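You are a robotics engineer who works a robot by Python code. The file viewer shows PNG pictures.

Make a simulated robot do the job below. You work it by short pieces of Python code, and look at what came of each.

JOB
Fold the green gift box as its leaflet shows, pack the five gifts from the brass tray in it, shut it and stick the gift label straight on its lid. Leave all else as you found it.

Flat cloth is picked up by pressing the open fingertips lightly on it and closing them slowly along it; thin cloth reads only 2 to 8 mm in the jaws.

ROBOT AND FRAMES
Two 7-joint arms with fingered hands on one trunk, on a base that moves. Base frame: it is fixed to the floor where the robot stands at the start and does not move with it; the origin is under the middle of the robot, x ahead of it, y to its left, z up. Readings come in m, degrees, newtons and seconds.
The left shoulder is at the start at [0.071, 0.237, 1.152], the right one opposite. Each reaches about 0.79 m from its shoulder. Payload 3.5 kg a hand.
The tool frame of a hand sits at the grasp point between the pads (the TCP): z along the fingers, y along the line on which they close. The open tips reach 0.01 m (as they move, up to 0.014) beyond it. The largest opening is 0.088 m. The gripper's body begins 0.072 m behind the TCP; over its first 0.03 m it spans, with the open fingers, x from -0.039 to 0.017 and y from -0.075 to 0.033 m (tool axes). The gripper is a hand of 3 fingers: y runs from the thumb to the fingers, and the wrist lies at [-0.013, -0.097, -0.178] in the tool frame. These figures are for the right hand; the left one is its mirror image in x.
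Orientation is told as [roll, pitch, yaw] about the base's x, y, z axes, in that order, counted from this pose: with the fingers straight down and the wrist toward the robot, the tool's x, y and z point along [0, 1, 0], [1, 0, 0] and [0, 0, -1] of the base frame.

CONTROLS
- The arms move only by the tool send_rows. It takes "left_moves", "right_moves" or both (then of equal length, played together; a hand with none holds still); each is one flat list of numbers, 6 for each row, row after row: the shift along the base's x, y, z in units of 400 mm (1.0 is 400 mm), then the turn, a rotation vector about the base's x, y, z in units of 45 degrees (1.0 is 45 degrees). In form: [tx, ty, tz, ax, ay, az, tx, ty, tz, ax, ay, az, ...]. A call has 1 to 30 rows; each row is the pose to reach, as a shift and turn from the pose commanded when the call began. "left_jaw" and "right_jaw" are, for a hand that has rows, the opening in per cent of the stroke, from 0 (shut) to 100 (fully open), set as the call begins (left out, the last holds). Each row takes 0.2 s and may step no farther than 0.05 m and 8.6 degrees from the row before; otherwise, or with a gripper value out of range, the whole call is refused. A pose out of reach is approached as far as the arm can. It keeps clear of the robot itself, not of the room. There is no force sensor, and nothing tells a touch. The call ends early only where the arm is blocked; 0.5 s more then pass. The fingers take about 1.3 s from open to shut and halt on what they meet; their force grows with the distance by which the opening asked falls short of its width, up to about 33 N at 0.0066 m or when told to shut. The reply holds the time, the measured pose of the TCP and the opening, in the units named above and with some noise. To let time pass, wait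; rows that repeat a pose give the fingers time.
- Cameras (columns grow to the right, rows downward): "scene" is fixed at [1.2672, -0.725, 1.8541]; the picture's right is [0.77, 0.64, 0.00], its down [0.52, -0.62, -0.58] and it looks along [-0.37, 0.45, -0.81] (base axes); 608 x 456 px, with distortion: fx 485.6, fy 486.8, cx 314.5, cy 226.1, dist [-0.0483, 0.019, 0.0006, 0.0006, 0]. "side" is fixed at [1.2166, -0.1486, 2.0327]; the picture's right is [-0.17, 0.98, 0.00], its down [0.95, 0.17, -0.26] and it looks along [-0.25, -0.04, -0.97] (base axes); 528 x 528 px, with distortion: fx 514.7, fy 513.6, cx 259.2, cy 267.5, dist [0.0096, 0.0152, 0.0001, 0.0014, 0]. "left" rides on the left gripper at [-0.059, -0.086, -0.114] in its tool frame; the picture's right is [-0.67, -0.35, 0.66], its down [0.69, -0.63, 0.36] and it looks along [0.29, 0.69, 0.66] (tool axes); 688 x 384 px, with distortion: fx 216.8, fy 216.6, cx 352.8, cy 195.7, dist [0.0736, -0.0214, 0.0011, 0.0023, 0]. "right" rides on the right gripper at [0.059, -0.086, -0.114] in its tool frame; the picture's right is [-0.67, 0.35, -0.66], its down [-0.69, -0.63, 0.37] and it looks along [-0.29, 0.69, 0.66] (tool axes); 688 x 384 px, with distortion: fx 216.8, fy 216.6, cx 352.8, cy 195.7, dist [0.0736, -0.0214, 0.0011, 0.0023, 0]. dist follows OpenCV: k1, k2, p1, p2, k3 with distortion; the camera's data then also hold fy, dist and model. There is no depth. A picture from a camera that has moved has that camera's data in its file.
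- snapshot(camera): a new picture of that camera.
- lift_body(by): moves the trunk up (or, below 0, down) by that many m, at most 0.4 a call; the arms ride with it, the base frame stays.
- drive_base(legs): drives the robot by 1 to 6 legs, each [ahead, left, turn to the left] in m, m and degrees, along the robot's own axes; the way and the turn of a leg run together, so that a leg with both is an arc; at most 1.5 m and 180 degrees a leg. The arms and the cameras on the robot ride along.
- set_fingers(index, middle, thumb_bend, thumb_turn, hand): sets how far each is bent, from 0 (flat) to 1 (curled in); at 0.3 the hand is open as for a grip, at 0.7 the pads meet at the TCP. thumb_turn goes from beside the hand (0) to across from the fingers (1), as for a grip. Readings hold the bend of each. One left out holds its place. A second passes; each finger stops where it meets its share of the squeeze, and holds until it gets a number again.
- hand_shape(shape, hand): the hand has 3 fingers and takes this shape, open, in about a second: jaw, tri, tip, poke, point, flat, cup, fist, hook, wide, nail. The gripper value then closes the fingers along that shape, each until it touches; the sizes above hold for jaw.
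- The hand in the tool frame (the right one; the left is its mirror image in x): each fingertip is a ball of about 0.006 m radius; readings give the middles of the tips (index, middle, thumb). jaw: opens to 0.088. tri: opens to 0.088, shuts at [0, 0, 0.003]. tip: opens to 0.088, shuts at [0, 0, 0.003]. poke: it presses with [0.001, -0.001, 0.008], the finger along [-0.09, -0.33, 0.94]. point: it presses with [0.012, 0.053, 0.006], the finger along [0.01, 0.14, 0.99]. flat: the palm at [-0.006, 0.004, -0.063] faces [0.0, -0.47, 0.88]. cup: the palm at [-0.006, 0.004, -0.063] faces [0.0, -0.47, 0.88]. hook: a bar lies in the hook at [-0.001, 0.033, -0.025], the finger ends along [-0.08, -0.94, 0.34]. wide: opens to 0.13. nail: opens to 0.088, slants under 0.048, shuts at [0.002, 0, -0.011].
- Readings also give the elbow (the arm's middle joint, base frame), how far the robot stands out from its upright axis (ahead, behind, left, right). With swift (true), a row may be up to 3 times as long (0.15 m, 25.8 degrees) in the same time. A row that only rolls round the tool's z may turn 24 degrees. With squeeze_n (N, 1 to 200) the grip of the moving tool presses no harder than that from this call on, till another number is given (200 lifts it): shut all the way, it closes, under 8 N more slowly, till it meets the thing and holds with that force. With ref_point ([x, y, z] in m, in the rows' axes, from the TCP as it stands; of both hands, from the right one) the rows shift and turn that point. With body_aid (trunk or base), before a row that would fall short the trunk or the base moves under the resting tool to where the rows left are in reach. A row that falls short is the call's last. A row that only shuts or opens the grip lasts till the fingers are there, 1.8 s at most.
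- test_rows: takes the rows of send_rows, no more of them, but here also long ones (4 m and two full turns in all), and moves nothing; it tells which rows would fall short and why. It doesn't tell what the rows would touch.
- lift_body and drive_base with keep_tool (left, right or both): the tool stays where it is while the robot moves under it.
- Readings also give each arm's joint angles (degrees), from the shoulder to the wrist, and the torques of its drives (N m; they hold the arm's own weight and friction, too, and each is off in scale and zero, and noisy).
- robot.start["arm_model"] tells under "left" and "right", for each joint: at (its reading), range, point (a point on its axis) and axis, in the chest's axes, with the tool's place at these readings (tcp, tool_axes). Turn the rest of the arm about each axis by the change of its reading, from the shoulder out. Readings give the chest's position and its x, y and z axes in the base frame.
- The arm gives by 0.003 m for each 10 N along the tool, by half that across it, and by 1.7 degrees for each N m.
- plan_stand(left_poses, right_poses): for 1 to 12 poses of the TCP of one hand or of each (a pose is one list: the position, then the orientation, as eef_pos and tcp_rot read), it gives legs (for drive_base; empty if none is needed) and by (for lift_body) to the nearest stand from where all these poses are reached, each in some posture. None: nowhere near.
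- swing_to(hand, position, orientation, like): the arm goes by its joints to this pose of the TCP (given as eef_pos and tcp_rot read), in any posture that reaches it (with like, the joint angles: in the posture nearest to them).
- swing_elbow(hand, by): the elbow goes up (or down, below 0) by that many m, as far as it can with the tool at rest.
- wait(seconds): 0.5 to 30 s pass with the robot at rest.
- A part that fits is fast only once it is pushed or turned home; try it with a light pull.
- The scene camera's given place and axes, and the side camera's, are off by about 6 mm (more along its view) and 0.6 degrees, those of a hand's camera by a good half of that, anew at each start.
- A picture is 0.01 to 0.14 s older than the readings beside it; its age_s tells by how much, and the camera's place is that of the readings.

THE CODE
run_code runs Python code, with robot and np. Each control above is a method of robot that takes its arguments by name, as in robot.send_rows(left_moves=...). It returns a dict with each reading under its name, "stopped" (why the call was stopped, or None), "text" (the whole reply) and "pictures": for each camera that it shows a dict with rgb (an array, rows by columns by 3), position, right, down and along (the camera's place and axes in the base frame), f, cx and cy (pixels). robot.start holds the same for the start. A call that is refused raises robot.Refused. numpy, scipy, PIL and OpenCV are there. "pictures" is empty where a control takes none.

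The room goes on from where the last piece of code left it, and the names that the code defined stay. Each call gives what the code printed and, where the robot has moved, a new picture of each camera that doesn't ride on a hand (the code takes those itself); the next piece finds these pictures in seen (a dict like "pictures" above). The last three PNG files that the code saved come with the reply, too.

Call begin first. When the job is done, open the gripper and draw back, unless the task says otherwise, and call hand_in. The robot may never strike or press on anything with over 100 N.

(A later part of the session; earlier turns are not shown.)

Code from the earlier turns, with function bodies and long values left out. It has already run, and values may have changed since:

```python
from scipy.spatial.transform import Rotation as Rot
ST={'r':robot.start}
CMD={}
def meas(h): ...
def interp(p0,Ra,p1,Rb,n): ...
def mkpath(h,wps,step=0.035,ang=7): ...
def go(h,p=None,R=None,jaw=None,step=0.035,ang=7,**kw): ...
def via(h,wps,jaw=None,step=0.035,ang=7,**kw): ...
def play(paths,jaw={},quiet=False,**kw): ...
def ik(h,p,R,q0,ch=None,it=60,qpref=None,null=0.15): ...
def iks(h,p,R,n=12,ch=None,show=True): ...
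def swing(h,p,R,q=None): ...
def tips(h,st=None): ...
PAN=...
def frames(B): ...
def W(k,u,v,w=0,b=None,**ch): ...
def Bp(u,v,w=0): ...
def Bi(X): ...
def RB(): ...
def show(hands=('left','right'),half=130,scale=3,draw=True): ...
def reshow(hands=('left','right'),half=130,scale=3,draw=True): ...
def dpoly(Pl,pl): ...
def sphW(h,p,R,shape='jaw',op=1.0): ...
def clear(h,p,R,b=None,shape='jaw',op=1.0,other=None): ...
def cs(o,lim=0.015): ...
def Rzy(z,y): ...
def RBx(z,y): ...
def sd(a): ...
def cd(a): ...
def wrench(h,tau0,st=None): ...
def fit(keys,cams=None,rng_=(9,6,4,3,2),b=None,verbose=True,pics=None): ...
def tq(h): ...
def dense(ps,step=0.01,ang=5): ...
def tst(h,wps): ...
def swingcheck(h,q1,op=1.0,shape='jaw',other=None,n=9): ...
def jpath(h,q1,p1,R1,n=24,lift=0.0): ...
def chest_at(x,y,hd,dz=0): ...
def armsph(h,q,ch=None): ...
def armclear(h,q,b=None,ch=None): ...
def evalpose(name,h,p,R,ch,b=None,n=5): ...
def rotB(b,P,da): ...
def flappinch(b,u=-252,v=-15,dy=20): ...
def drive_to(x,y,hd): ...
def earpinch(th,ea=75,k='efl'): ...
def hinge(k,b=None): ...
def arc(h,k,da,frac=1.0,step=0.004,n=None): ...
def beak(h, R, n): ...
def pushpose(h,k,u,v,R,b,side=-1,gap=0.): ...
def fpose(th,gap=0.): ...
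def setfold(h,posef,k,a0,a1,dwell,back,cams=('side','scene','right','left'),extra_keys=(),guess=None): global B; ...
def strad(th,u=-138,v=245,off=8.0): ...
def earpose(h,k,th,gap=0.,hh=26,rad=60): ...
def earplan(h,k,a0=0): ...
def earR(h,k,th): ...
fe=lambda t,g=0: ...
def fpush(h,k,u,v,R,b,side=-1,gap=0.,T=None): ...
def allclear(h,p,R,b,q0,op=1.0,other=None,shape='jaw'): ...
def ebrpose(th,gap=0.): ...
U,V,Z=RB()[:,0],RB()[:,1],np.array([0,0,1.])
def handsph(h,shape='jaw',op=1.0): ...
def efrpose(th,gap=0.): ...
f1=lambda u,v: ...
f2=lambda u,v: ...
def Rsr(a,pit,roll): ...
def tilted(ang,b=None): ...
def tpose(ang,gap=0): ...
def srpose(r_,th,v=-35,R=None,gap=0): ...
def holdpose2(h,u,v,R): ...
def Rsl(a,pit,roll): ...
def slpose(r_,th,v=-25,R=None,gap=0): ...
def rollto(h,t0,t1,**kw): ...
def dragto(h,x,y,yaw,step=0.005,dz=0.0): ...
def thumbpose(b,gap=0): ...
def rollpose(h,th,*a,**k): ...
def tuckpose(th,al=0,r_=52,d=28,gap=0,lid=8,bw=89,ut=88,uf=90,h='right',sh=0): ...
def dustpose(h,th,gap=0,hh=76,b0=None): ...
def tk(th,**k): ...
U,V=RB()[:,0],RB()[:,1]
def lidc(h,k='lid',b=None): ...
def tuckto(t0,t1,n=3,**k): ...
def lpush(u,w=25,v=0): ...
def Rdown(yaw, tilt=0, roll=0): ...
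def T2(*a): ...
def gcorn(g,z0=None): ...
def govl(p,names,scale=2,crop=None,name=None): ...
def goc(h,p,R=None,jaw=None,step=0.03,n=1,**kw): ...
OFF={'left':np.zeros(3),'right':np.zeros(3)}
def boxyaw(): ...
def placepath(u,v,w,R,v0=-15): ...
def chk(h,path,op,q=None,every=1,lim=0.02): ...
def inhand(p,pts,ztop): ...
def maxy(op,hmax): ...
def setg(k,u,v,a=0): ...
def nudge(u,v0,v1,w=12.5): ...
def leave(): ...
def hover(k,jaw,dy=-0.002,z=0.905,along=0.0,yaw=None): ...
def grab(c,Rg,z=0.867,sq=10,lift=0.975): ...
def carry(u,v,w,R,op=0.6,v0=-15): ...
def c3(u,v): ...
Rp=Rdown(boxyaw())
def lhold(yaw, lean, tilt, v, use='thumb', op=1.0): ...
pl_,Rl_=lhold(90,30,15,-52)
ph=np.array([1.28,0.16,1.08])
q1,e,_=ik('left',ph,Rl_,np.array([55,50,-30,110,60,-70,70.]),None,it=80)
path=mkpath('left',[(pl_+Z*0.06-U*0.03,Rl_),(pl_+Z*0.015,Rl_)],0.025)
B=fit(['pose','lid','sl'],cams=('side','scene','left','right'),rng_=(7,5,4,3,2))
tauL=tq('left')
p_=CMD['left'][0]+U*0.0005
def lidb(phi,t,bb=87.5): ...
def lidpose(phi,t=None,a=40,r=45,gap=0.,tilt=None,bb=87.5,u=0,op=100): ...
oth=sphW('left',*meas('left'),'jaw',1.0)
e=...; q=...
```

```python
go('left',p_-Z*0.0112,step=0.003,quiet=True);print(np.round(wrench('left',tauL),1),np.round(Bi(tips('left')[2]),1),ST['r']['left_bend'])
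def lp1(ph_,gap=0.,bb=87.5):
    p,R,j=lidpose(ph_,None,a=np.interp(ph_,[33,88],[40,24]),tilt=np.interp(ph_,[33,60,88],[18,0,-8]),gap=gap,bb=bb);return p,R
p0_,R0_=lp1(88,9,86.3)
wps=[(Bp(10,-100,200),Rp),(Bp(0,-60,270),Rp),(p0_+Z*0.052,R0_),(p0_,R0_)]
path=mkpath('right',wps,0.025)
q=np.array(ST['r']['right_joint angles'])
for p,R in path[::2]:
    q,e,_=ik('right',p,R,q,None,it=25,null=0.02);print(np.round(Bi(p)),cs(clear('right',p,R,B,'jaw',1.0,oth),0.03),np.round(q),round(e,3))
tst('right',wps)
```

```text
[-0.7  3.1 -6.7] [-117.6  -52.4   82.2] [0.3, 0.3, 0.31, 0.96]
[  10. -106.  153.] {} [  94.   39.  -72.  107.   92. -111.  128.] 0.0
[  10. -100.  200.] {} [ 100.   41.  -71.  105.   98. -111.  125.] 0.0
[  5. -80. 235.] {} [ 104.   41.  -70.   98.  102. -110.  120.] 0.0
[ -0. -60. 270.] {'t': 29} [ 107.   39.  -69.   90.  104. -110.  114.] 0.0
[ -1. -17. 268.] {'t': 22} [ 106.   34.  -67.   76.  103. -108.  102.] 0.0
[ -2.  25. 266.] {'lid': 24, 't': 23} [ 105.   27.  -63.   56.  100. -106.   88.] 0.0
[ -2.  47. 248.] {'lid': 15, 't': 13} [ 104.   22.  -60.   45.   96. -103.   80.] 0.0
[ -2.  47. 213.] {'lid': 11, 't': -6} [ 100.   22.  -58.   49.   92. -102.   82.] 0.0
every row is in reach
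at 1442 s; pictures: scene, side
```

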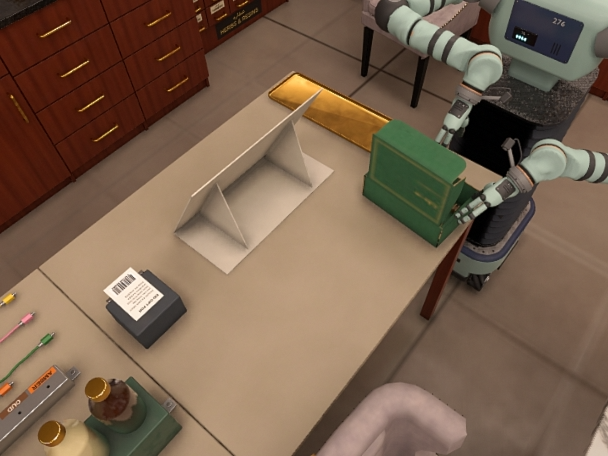

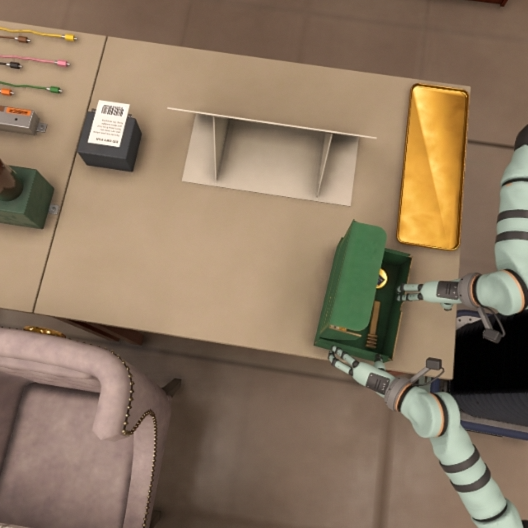

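```python
S_=handsph('right','jaw',1.0);print(np.round(S_*1000).astype(int).tolist())
def cl2(p,R,b,op=1.0):
    X,r=sphW('right',p,R,'jaw',op);F=frames(b);d=np.min([dpoly((X-F[k][1])@F[k][0],PAN[k][3])-r-0.001 for k in ('lid','t')],axis=0)
    return np.round(d[:16].min()*1000),np.round(d[16:].min()*1000),16+np.argmin(d[16:])
for a in (12,16,20):
    for tl in (-4,-8,-13):
        o=[]
        for gap in (5,0):
            p,R,j=lidpose(87.8,None,a=a,tilt=tl,gap=gap,bb=86.3);o.append(cl2(p,R,B))
        q,e,_=ik('right',p+Z*0.04+V*0.005,R,np.array([104,22,-60,45,96,-103,80.]),None,it=60,null=0.02)
        print(a,tl,o,np.round(q),round(e,3))
```

```text
[[0, -15, -75, 16], [0, -19, -67, 15], [0, -23, -58, 15], [0, -27, -50, 14], [0, -27, -50, 14], [0, -30, -45, 12], [0, -33, -40, 11], [0, -36, -35, 9], [0, -36, -35, 9], [0, -38, -28, 9], [0, -41, -22, 8], [0, -43, -15, 8], [0, -43, -15, 8], [0, -45, -10, 8], [0, -47, -4, 7], [0, -50, 1, 7], [8, 28, -68, 11], [8, 34, -59, 10], [7, 39, -49, 10], [7, 45, -40, 9], [7, 45, -40, 9], [7, 47, -32, 9], [6, 48, -23, 8], [6, 50, -15, 8], [6, 50, -15, 8], [6, 50, -9, 8], [5, 50, -3, 7], [5, 50, 2, 7], [-13, 28, -68, 11], [-13, 34, -59, 10], [-12, 39, -49, 10], [-12, 45, -40, 9], [-12, 45, -40, 9], [-11, 47, -32, 9], [-11, 48, -23, 8], [-10, 50, -15, 8], [-10, 50, -15, 8], [-10, 50, -9, 8], [-9, 50, -3, 7], [-9, 50, 2, 7], [4, 28, -68, 11], [4, 22, -74, 12], [4, 16, -79, 13], [4, 10, -85, 14], [4, 10, -85, 14], [4, 0, -89, 15], [4, -10, -94, 15], [4, -20, -98, 16], [4, -20, -98, 16], [3, -28, -103, 18], [2, -37, -107, 20], [1, -45, -112, 22], [-10, 28, -68, 11], [-10, 22, -74, 12], [-10, 16, -79, 13], [-10, 10, -85, 14], [-10, 10, -85, 14], [-10, 0, -89, 15], [-10, -10, -94, 15], [-10, -20, -98, 16], [-10, -20, -98, 16], [-11, -28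, -103, 18], [-12, -37, -107, 20], [-13, -45, -112, 22], [-10, -50, -122, 30], [-11, -57, -130, 33], [-12, -65, -137, 37], [-13, -72, -145, 40], [-13, -72, -145, 40], [-13, -80, -156, 43], [-13, -89, -167, 45], [-13, -97, -178, 48], [59, -86, -114, 20], [58, -89, -121, 20], [56, -92, -128, 20], [55, -95, -135, 20], [55, -95, -135, 20], [43, -92, -140, 18], [32, -88, -145, 17], [20, -85, -150, 15]]
12 -4 [(np.float64(1.0), np.float64(6.0), np.int64(27)), (np.float64(5.0), np.float64(1.0), np.int64(27))] [ 102.   24.  -55.   53.   91. -107.   85.] 0.0
12 -8 [(np.float64(3.0), np.float64(6.0), np.int64(39)), (np.float64(7.0), np.float64(1.0), np.int64(39))] [ 104.   21.  -53.   45.   93. -109.   82.] 0.0
12 -13 [(np.float64(6.0), np.float64(6.0), np.int64(27)), (np.float64(9.0), np.float64(1.0), np.int64(27))] [ 107.   15.  -48.   30.   93. -110.   74.] 0.0
16 -4 [(np.float64(-1.0), np.float64(6.0), np.int64(27)), (np.float64(3.0), np.float64(1.0), np.int64(27))] [ 102.   24.  -55.   54.   91. -106.   86.] 0.0
16 -8 [(np.float64(0.0), np.float64(6.0), np.int64(39)), (np.float64(4.0), np.float64(1.0), np.int64(39))] [ 103.   21.  -53.   46.   93. -109.   82.] 0.0
16 -13 [(np.float64(3.0), np.float64(6.0), np.int64(27)), (np.float64(7.0), np.float64(1.0), np.int64(27))] [ 107.   15.  -48.   31.   93. -110.   75.] 0.0
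20 -4 [(np.float64(-3.0), np.float64(6.0), np.int64(27)), (np.float64(2.0), np.float64(1.0), np.int64(27))] [ 101.   24.  -56.   54.   90. -106.   86.] 0.0
20 -8 [(np.float64(-2.0), np.float64(6.0), np.int64(39)), (np.float64(2.0), np.float64(1.0), np.int64(39))] [ 103.   21.  -53.   46.   93. -108.   82.] 0.0
20 -13 [(np.float64(0.0), np.float64(6.0), np.int64(27)), (np.float64(4.0), np.float64(1.0), np.int64(27))] [ 106.   15.  -49.   32.   93. -110.   75.] 0.0
at 1442 s; pictures: none, as the robot has not moved
```

```python
def lp1(ph_,gap=0.,bb=87.5):
    p,R,j=lidpose(ph_,None,a=np.interp(ph_,[33,70,88],[38,16,14]),tilt=np.interp(ph_,[33,60,88],[16,0,-10]),gap=gap,bb=bb);return p,R
p0_,R0_=lp1(87.8,4.5,86.3)
via('right',[(Bp(10,-100,200),Rp),(Bp(0,-60,268),Rp),(p0_+Z*0.04,R0_)],step=0.025,jaw=100)
goc('right',p0_+Z*0.028,R0_,step=0.008)
goc('right',p0_,R0_,step=0.007);tauR=tq('right')
print([np.round(Bi(t),1) for t in tips('right')])
def runl(phis,**kw): play({'right':[(lp1(f)[0]+OFF['right'],lp1(f)[1]) for f in phis]},**kw)
for ph in ([87,85,83,81],[79,77,75,73],[71,69,67,66]):
    runl(ph,quiet=True);print(ph[-1],np.round(RB().T@wrench('right',tauR),1),np.round(RB().T@wrench('left',tauL),1))
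B=lidb(66,B['t'])
show(hands=('left','right'))
B=fit(['pose','lid','b','t','dl','dr'],cams=('side','scene','left','right'),rng_=(9,7,5,4,3,2));reshow(('left','right'))
```

```text
right [0.9559 0.0105 1.1164] [0.1, 9.7, -94.9] w 0.0831 err [-2.2  1.9 -0.7] 0.3 q [ 106   21  -58   43   99 -107   81]
right at [0.9582 0.0097 1.1057] e [0.1 1.1 0.6] w 0.0831 q [ 105   22  -59   45   98 -106   81]
right at [0.9599 0.0087 1.0781] e [1.8 0.1 1. ] w 0.0831 q [ 102   22  -60   47   96 -104   82]
[array([ -9.2,  89.6, 215.3]), array([  5.1,  90. , 212.9]), array([ -3.8,  -9.1, 233. ])]
81 [-1.3  1.  -0.5] [ 0.2  1.9 -5.3]
73 [-0.6  0.  -0.7] [-0.1 -1.  -5.1]
66 [-2.8  2.3 -2.5] [ 0.9  0.8 -6.3]
fit x 0.9589(±0.2), y 0.0517(±0.1), yaw -185.3(±0.1), lid 29.0(±0.5), b 86.3(±0.3), t 76.6(±0.7), dl 90.5(±0.6), dr 96.1(±8.4)
at 1455 s; pictures: scene, side, fix.png, left.png, right.png
```

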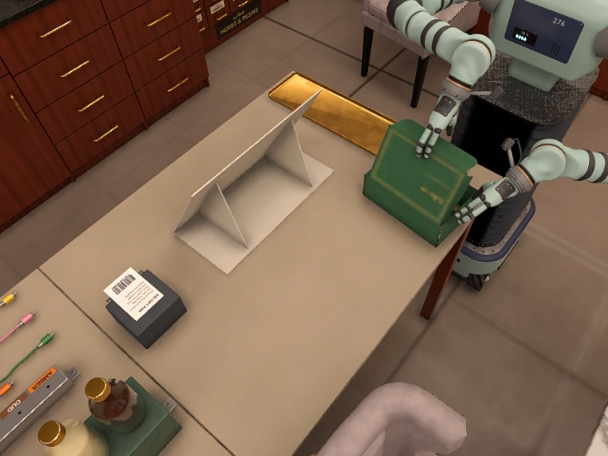

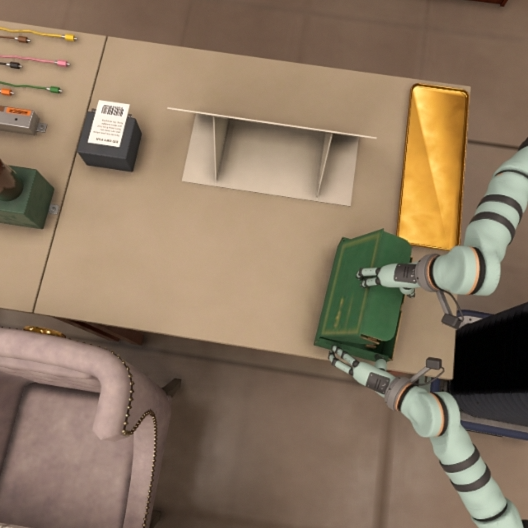

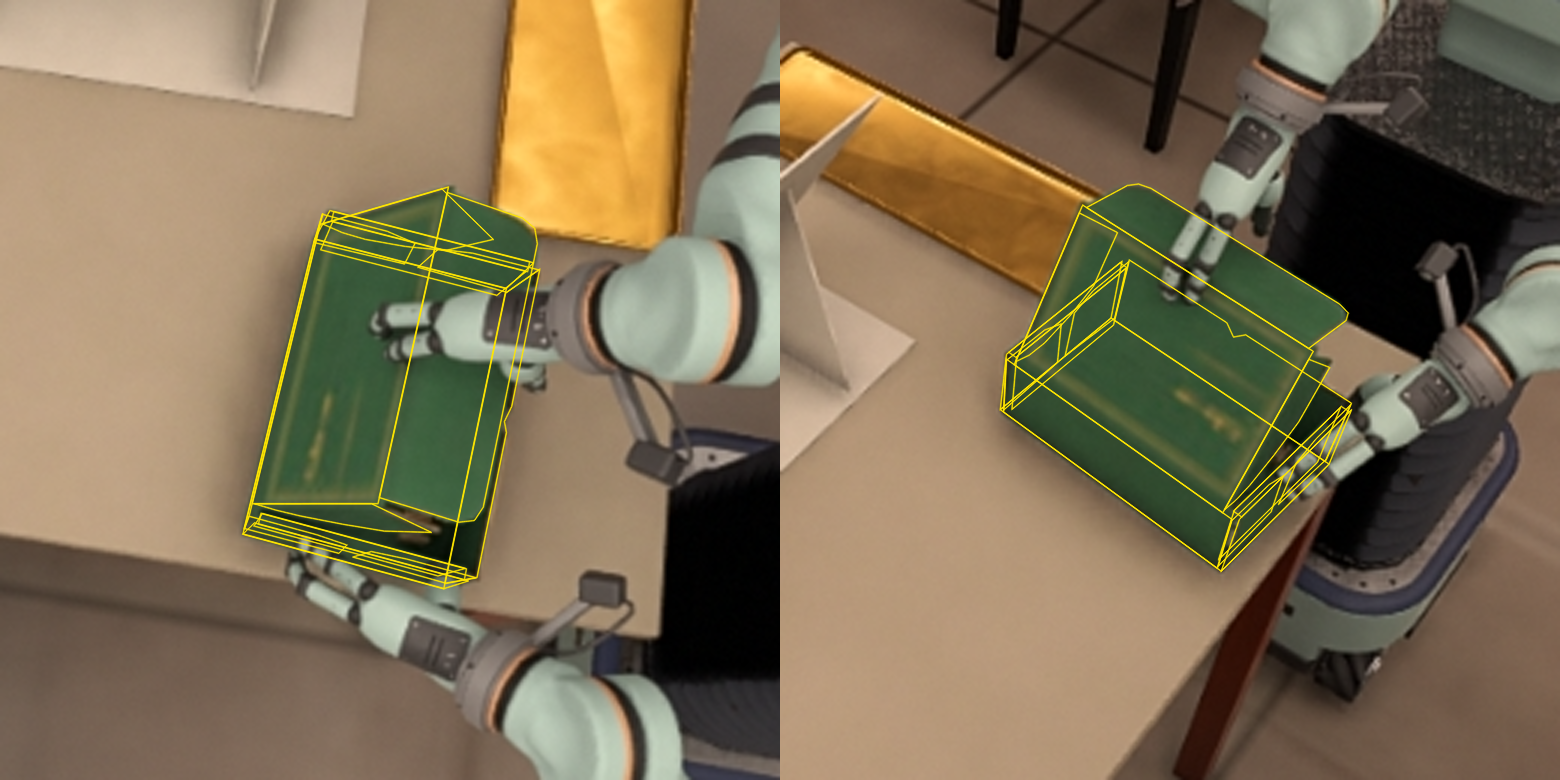

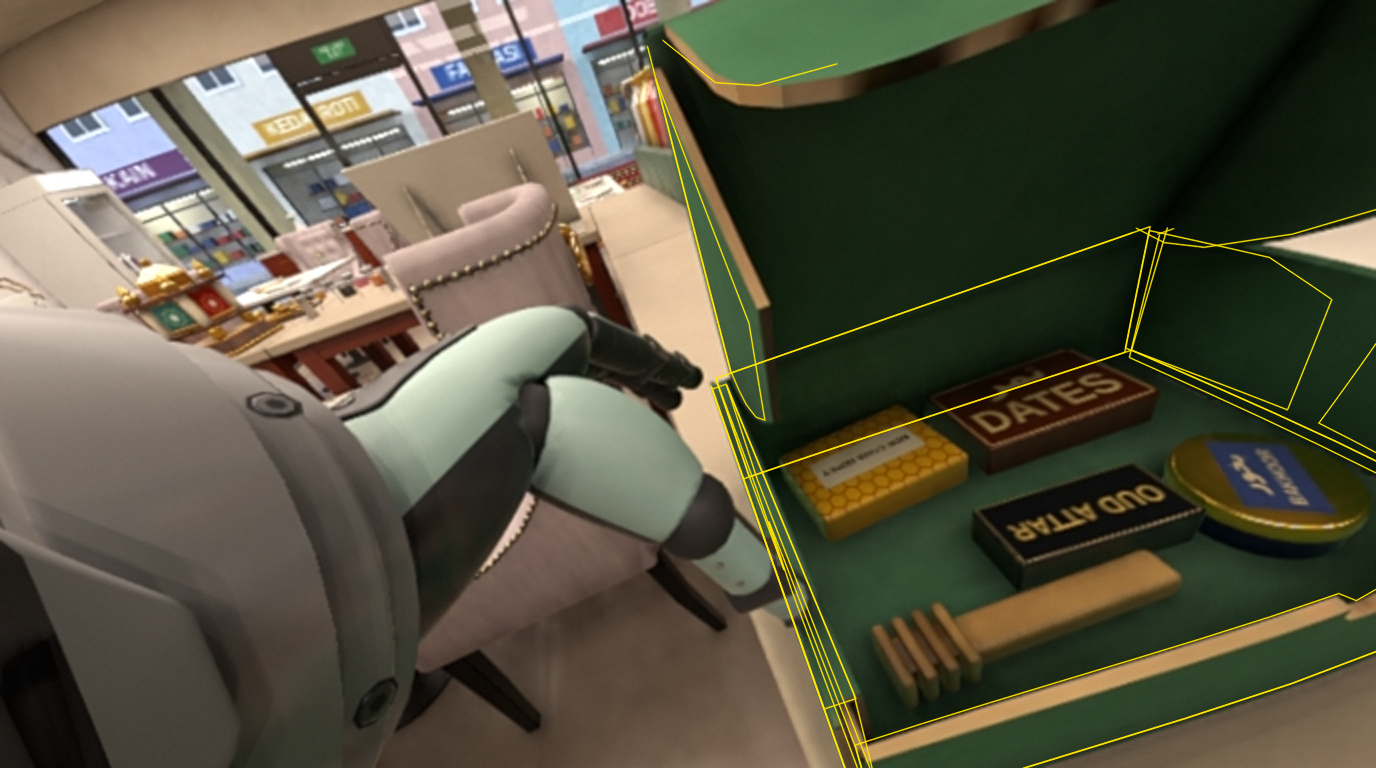

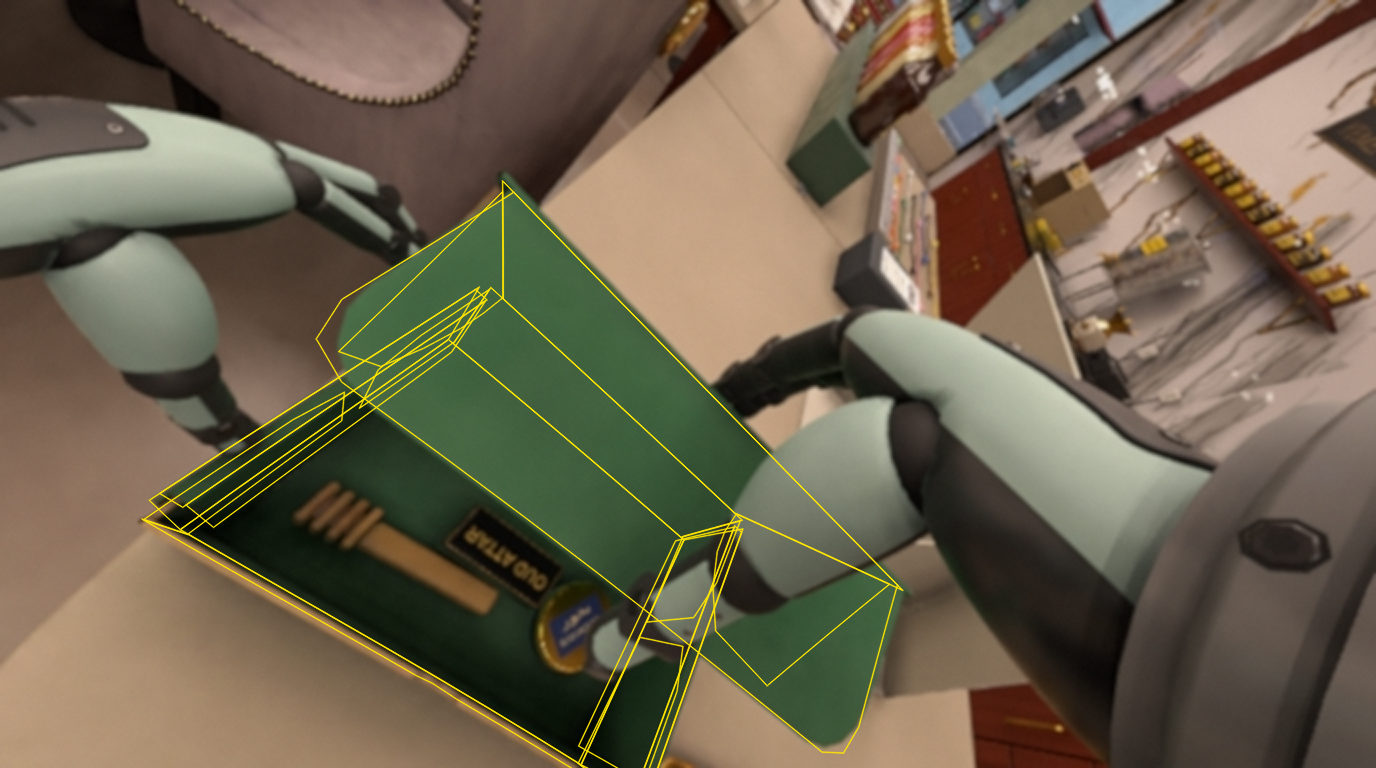

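```python
B['t']=79;B['dr']=91;B['dl']=93
for ph in ([64,62,60,58,56],[54,52,50,48,46],[44,42,40,38,36,35]):
    play({'right':[(lp1(f,bb=86.5)[0]+OFF['right'],lp1(f,bb=86.5)[1]) for f in ph]},quiet=True);print(ph[-1],np.round(RB().T@wrench('right',tauR),1),np.round(RB().T@wrench('left',tauL),1),np.round((meas('right')[0]-lp1(ph[-1],bb=86.5)[0])*1000,1))
B=lidb(35,B['t'],86.5)
show(hands=('left','right'))
B=fit(['pose','lid','b','t','f'],cams=('side','scene','left','right'),rng_=(9,7,5,4,3,2));reshow(('left','right'))
print([np.round(Bi(t),1) for t in tips('right')],[np.round(Bi(t),1) for t in tips('left')])
```

```text
56 [-2.5  2.2 -3.7] [ 0.5  0.3 -5. ] [ 1.5 -0.2  0.8]
46 [-4.2  3.7 -4.4] [ 1.5  2.1 -6.3] [ 0.2 -0.4  0.6]
35 [-4.2  3.1 -5.5] [ 0.5  0.  -5.1] [ 0.5 -0.7  1.8]
fit x 0.9583(±0.2), y 0.0511(±0.2), yaw -185.3(±0.1), lid 53.5(±0.4), b 91.1(±0.3), t 81.4(±0.5), f 85.9(±0.4)
[array([ -7.5, -15.1, 146.4]), array([  6.3,  -6.9, 149.4]), array([  -3.2, -105. ,  125.3])] [array([-129.6,   42.5,  103.3]), array([-141.7,   43.2,   95.1]), array([-120.9,  -51.1,   82.1])]
at 1463 s; pictures: scene, side, fix.png, left.png, right.png
```

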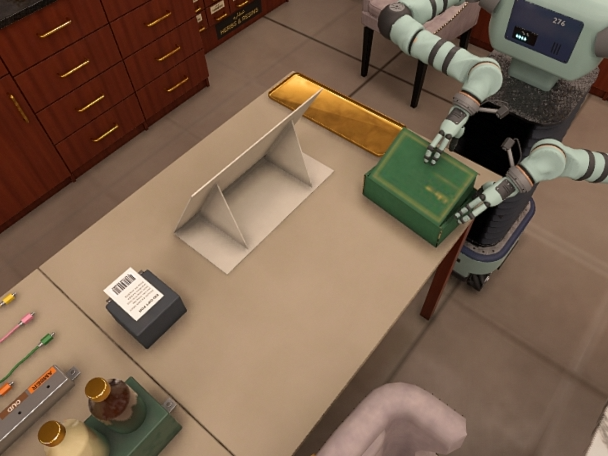

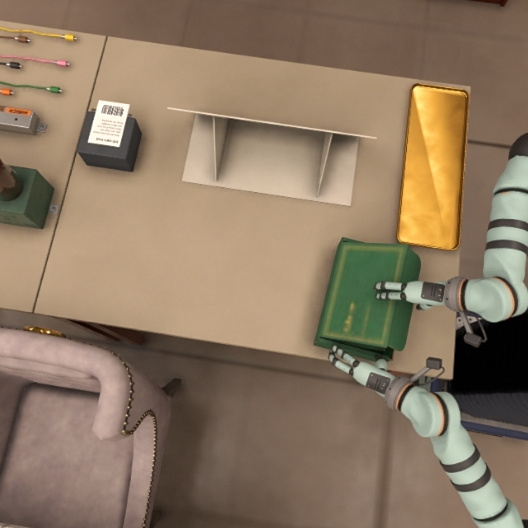

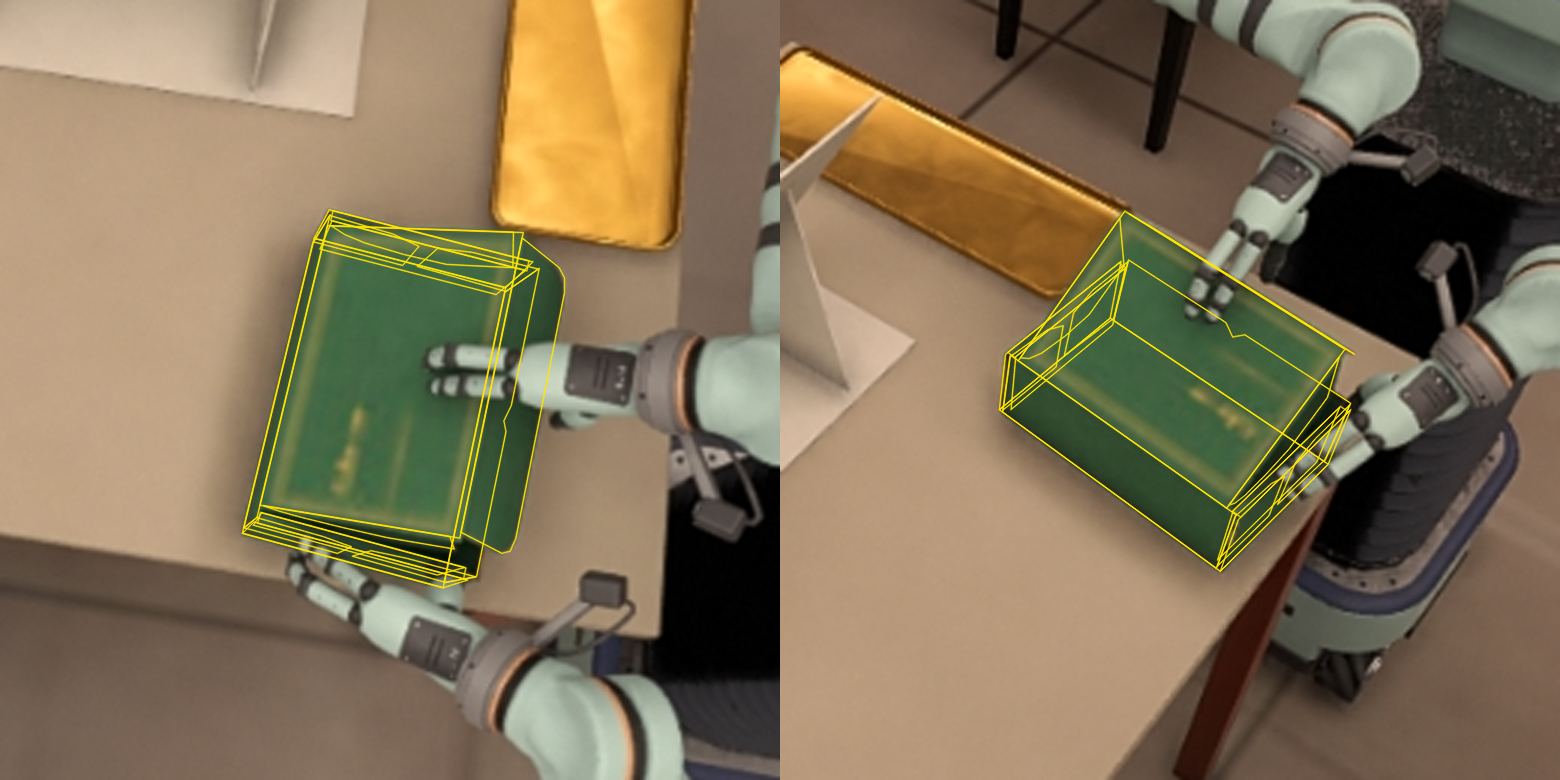

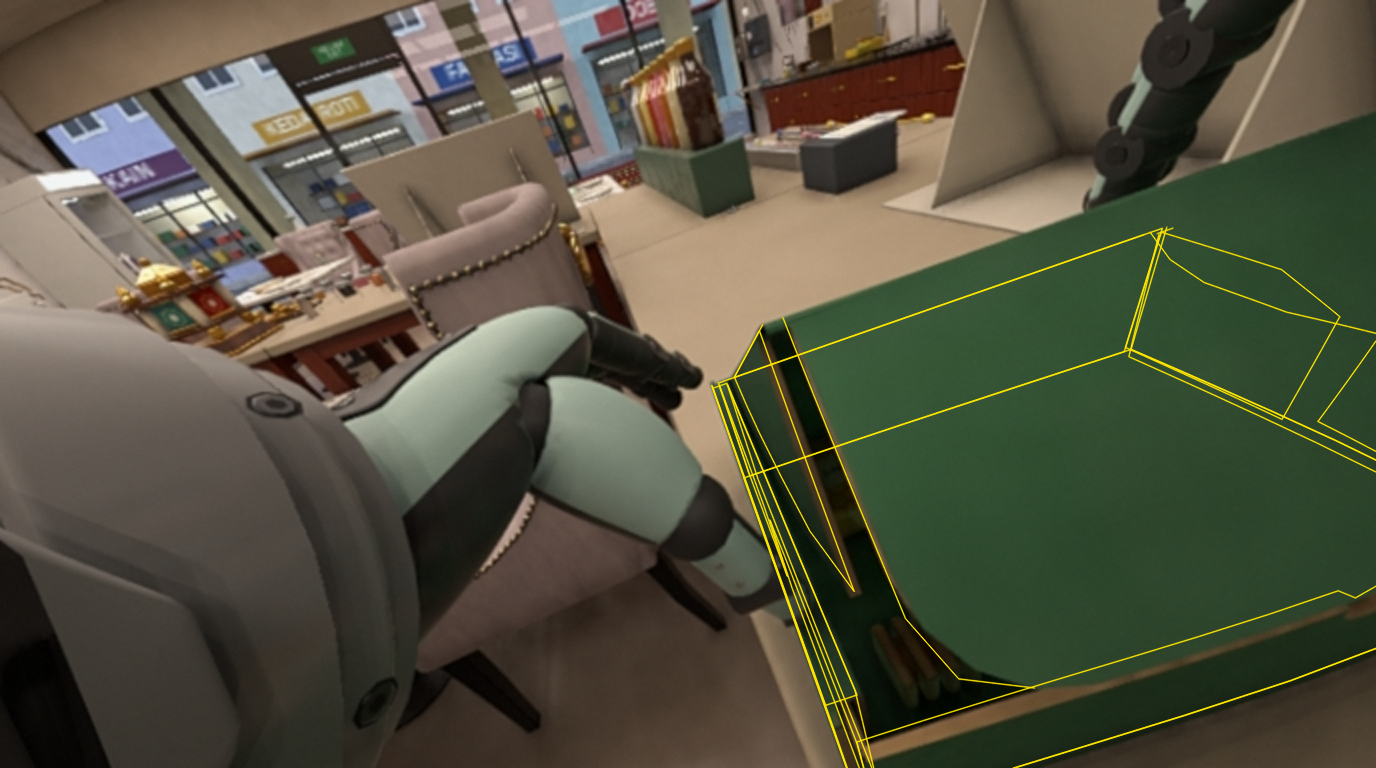

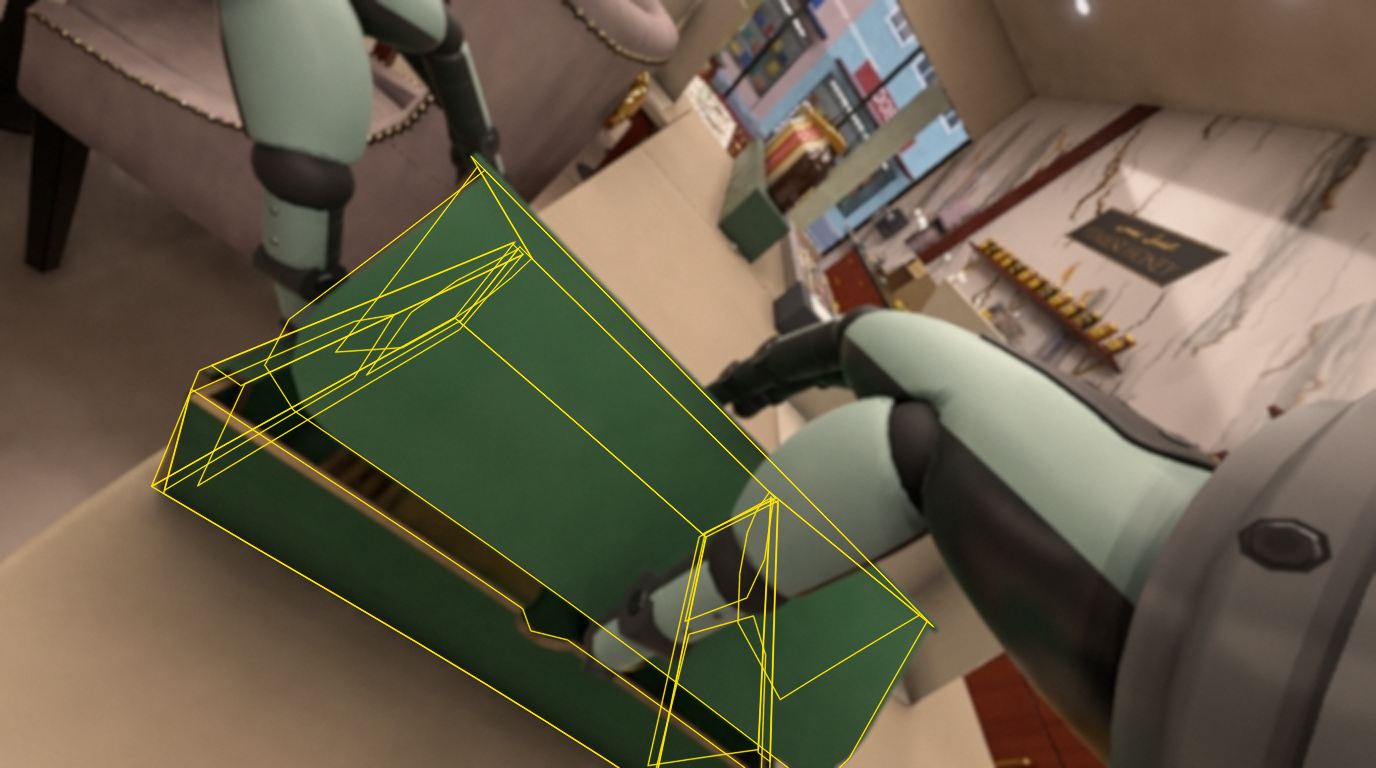

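```python
pA,RA=CMD['right']
pB,RB_,jB=lidpose(34,82,a=38,r=46,bb=90)
seq=interp(pA,RA,pB+OFF['right'],RB_,4);js=np.linspace(100,jB,5)[1:]
for (p,R),j in zip(seq,js): play({'right':[(p,R)]*2},{'right':j},quiet=True)
print(ST['r']['right_width'],[np.round(Bi(t),1) for t in tips('right')])
for t_,bb in ((92,89),(102,88)):
    p,R,j=lidpose(33.5,t_,a=38,r=46,bb=bb)
    play({'right':interp(*CMD['right'],p+OFF['right'],R,2)},{'right':j},quiet=True);print(t_,round(j,1),ST['r']['right_width'],[np.round(Bi(t),1) for t in tips('right')])
B=lidb(33.5,101,88)
show(hands=('left','right'))
B=fit(['pose','lid','b','t','f'],cams=('side','scene','left','right'),rng_=(9,7,5,4,3,2));reshow(('left','right'))
print('phi',180-B['b']-B['lid'],'tip',np.round(Bi(W('t',0,374,-2.6)),1),'wall',np.round(Bi(W('f',20,-153,0)),1))
```

```text
0.0788 [array([ -6.2, -11.5, 142.5]), array([  7.1,  -3.9, 146.6]), array([ -1.9, -86. , 131.1])]
92 67.0 0.0776 [array([ -8.2,  -9.9, 143.9]), array([  6.7,  -2.6, 147.8]), array([ -2.3, -82.5, 123.4])]
102 62.0 0.0758 [array([ -7.1,  -8.3, 142.9]), array([  6.2,  -1.6, 148.5]), array([ -2.7, -77.5, 118. ])]
fit x 0.9588(±0.1), y 0.0520(±0.2), yaw -185.2(±0.1), lid 54.1(±0.4), b 91.0(±0.3), t 99.6(±0.5), f 86.3(±0.2)
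phi 34.963354501324574 tip [ -0.  -79.7 100.8] wall [ 20.  -82.8  74.8]
at 1473 s; pictures: scene, side, fix.png, left.png, right.png
```

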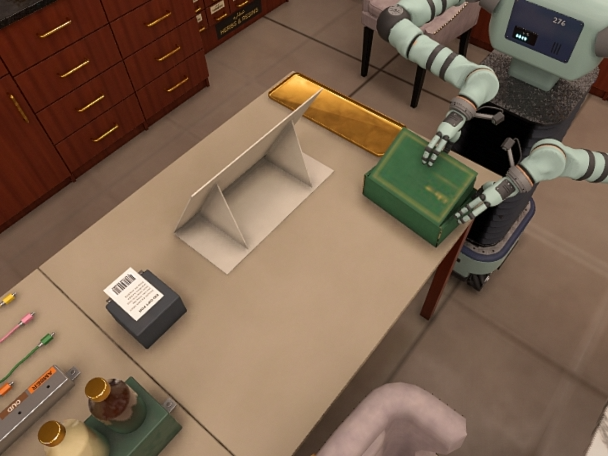

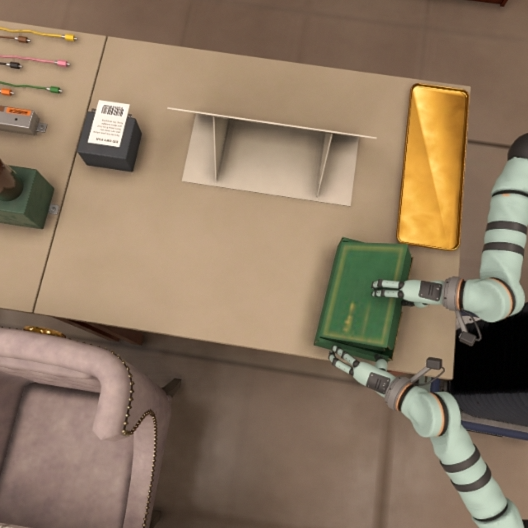

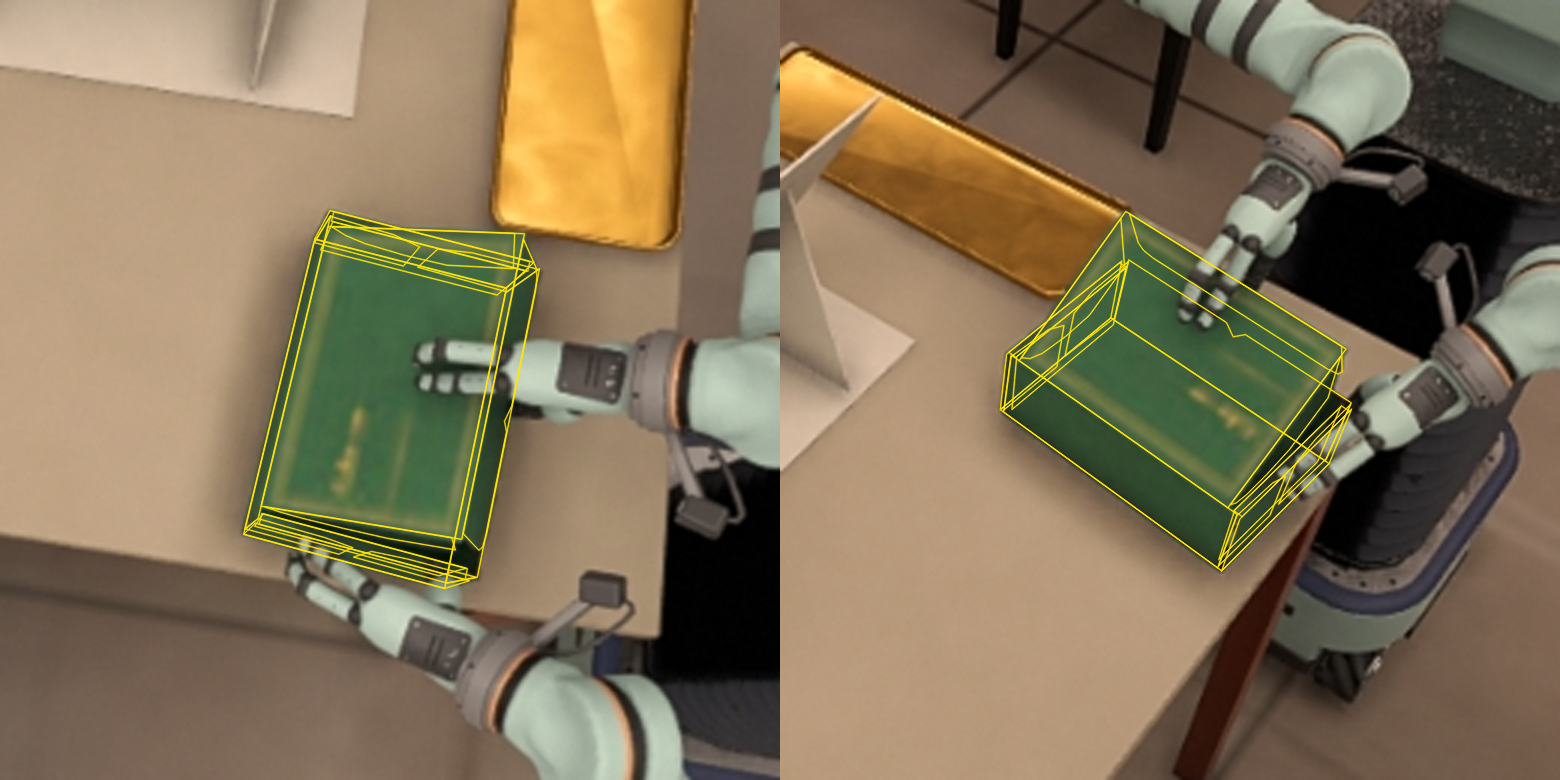

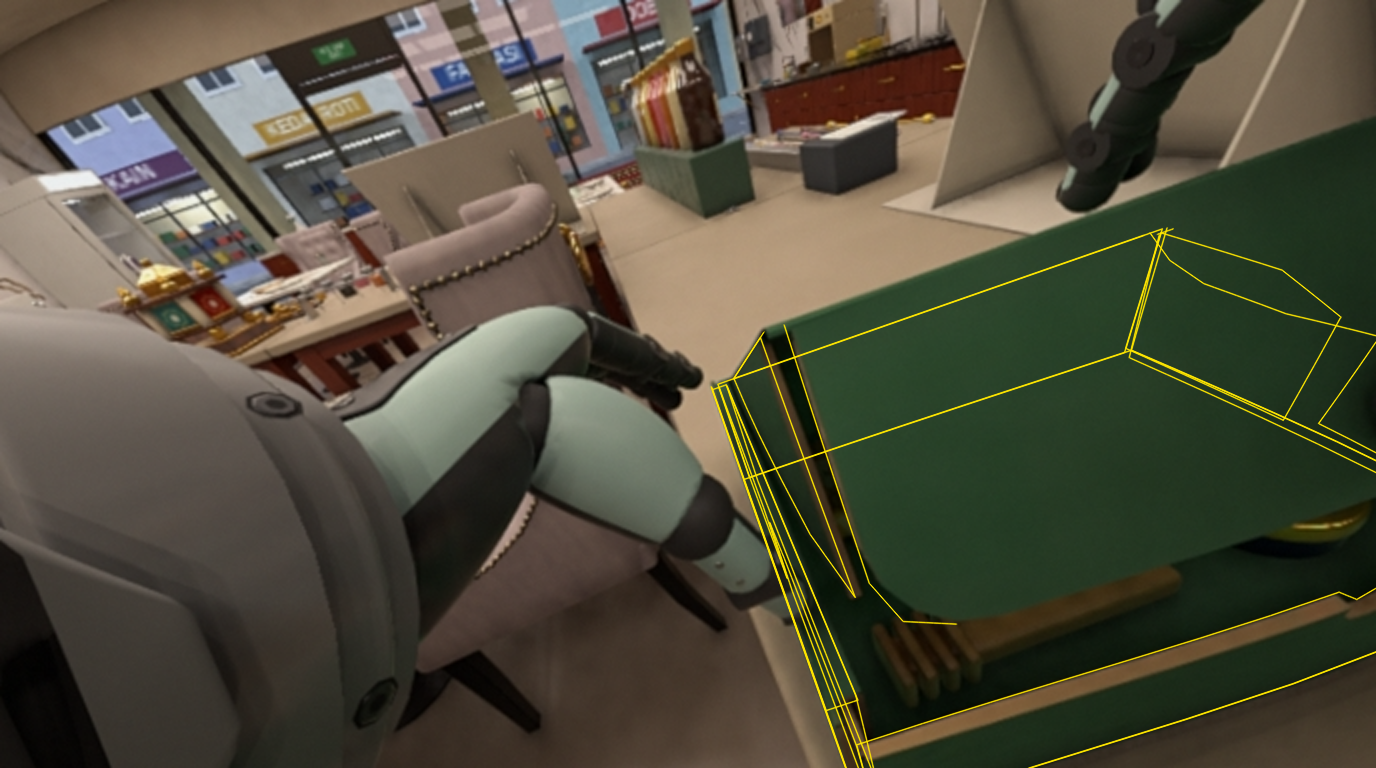

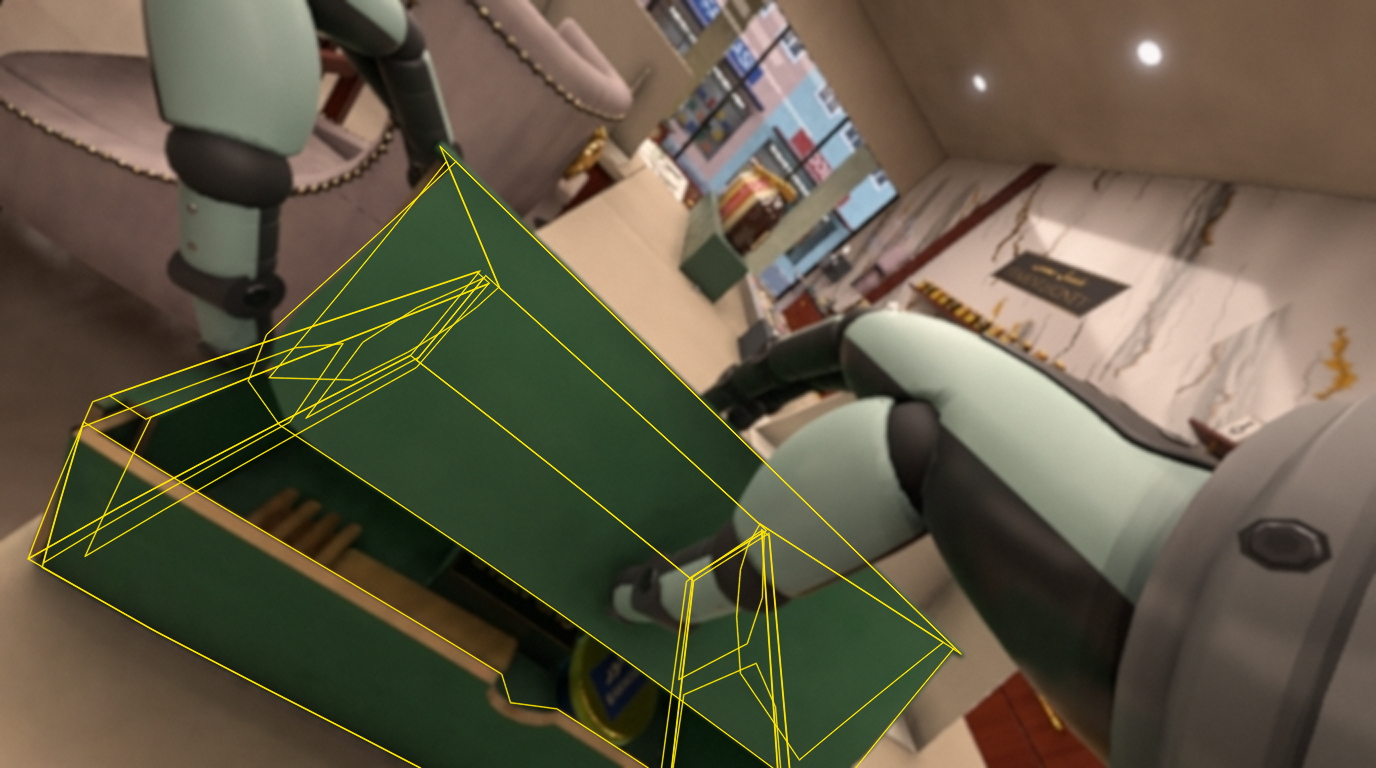

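```python
def hingerot(pose,dphi,dv=0.):
    Hh=W('b',0,153,0);Rm=Rot.from_rotvec(np.radians(dphi)*RB()[:,0]).as_matrix()
    return Hh+Rm@(pose[0]-Hh)+RB()[:,1]*dv*1e-3,Rm@pose[1]
c0=CMD['right'];print(np.round(Bi(c0[0])),np.round(Bi(hingerot(c0,7)[0])))
play({'right':[hingerot(c0,d,d*0.2) for d in (1.5,3,4.5,6,7)]})
B['lid']+=7
show(hands=('left','right'))
B=fit(['pose','lid','b','t','f'],cams=('side','scene','left','right'),rng_=(7,5,4,3,2));reshow(('left','right'),draw=False)
print('phi',180-B['b']-B['lid'],'tip',np.round(Bi(W('t',0,374,-2.6)),1),'wall',np.round(Bi(W('f',20,-153,0)),1),[np.round(Bi(t),1) for t in tips('right')])
```

```text
[ -2. -39. 135.] [ -2. -45. 121.]
right [0.9637 0.0978 0.9737] [1.5, -30.3, -95.3] w 0.0551 err [-1.   2.5  0.3] 0.5 q [  83   34  -79  107   48 -111  135]
fit x 0.9584(±0.2), y 0.0515(±0.2), yaw -185.3(±0.1), lid 56.9(±0.4), b 92.5(±0.3), t 106.1(±0.5), f 86.0(±0.3)
phi 30.62838255623698 tip [  0.  -75.9  86.2] wall [ 20.  -83.3  74.8] [array([ -6.3, -17. , 133.9]), array([  9.7, -15.2, 135.9]), array([ -0.7, -73.4, 101.7])]
at 1478 s; pictures: scene, side, fix.png, left.png, right.png
```

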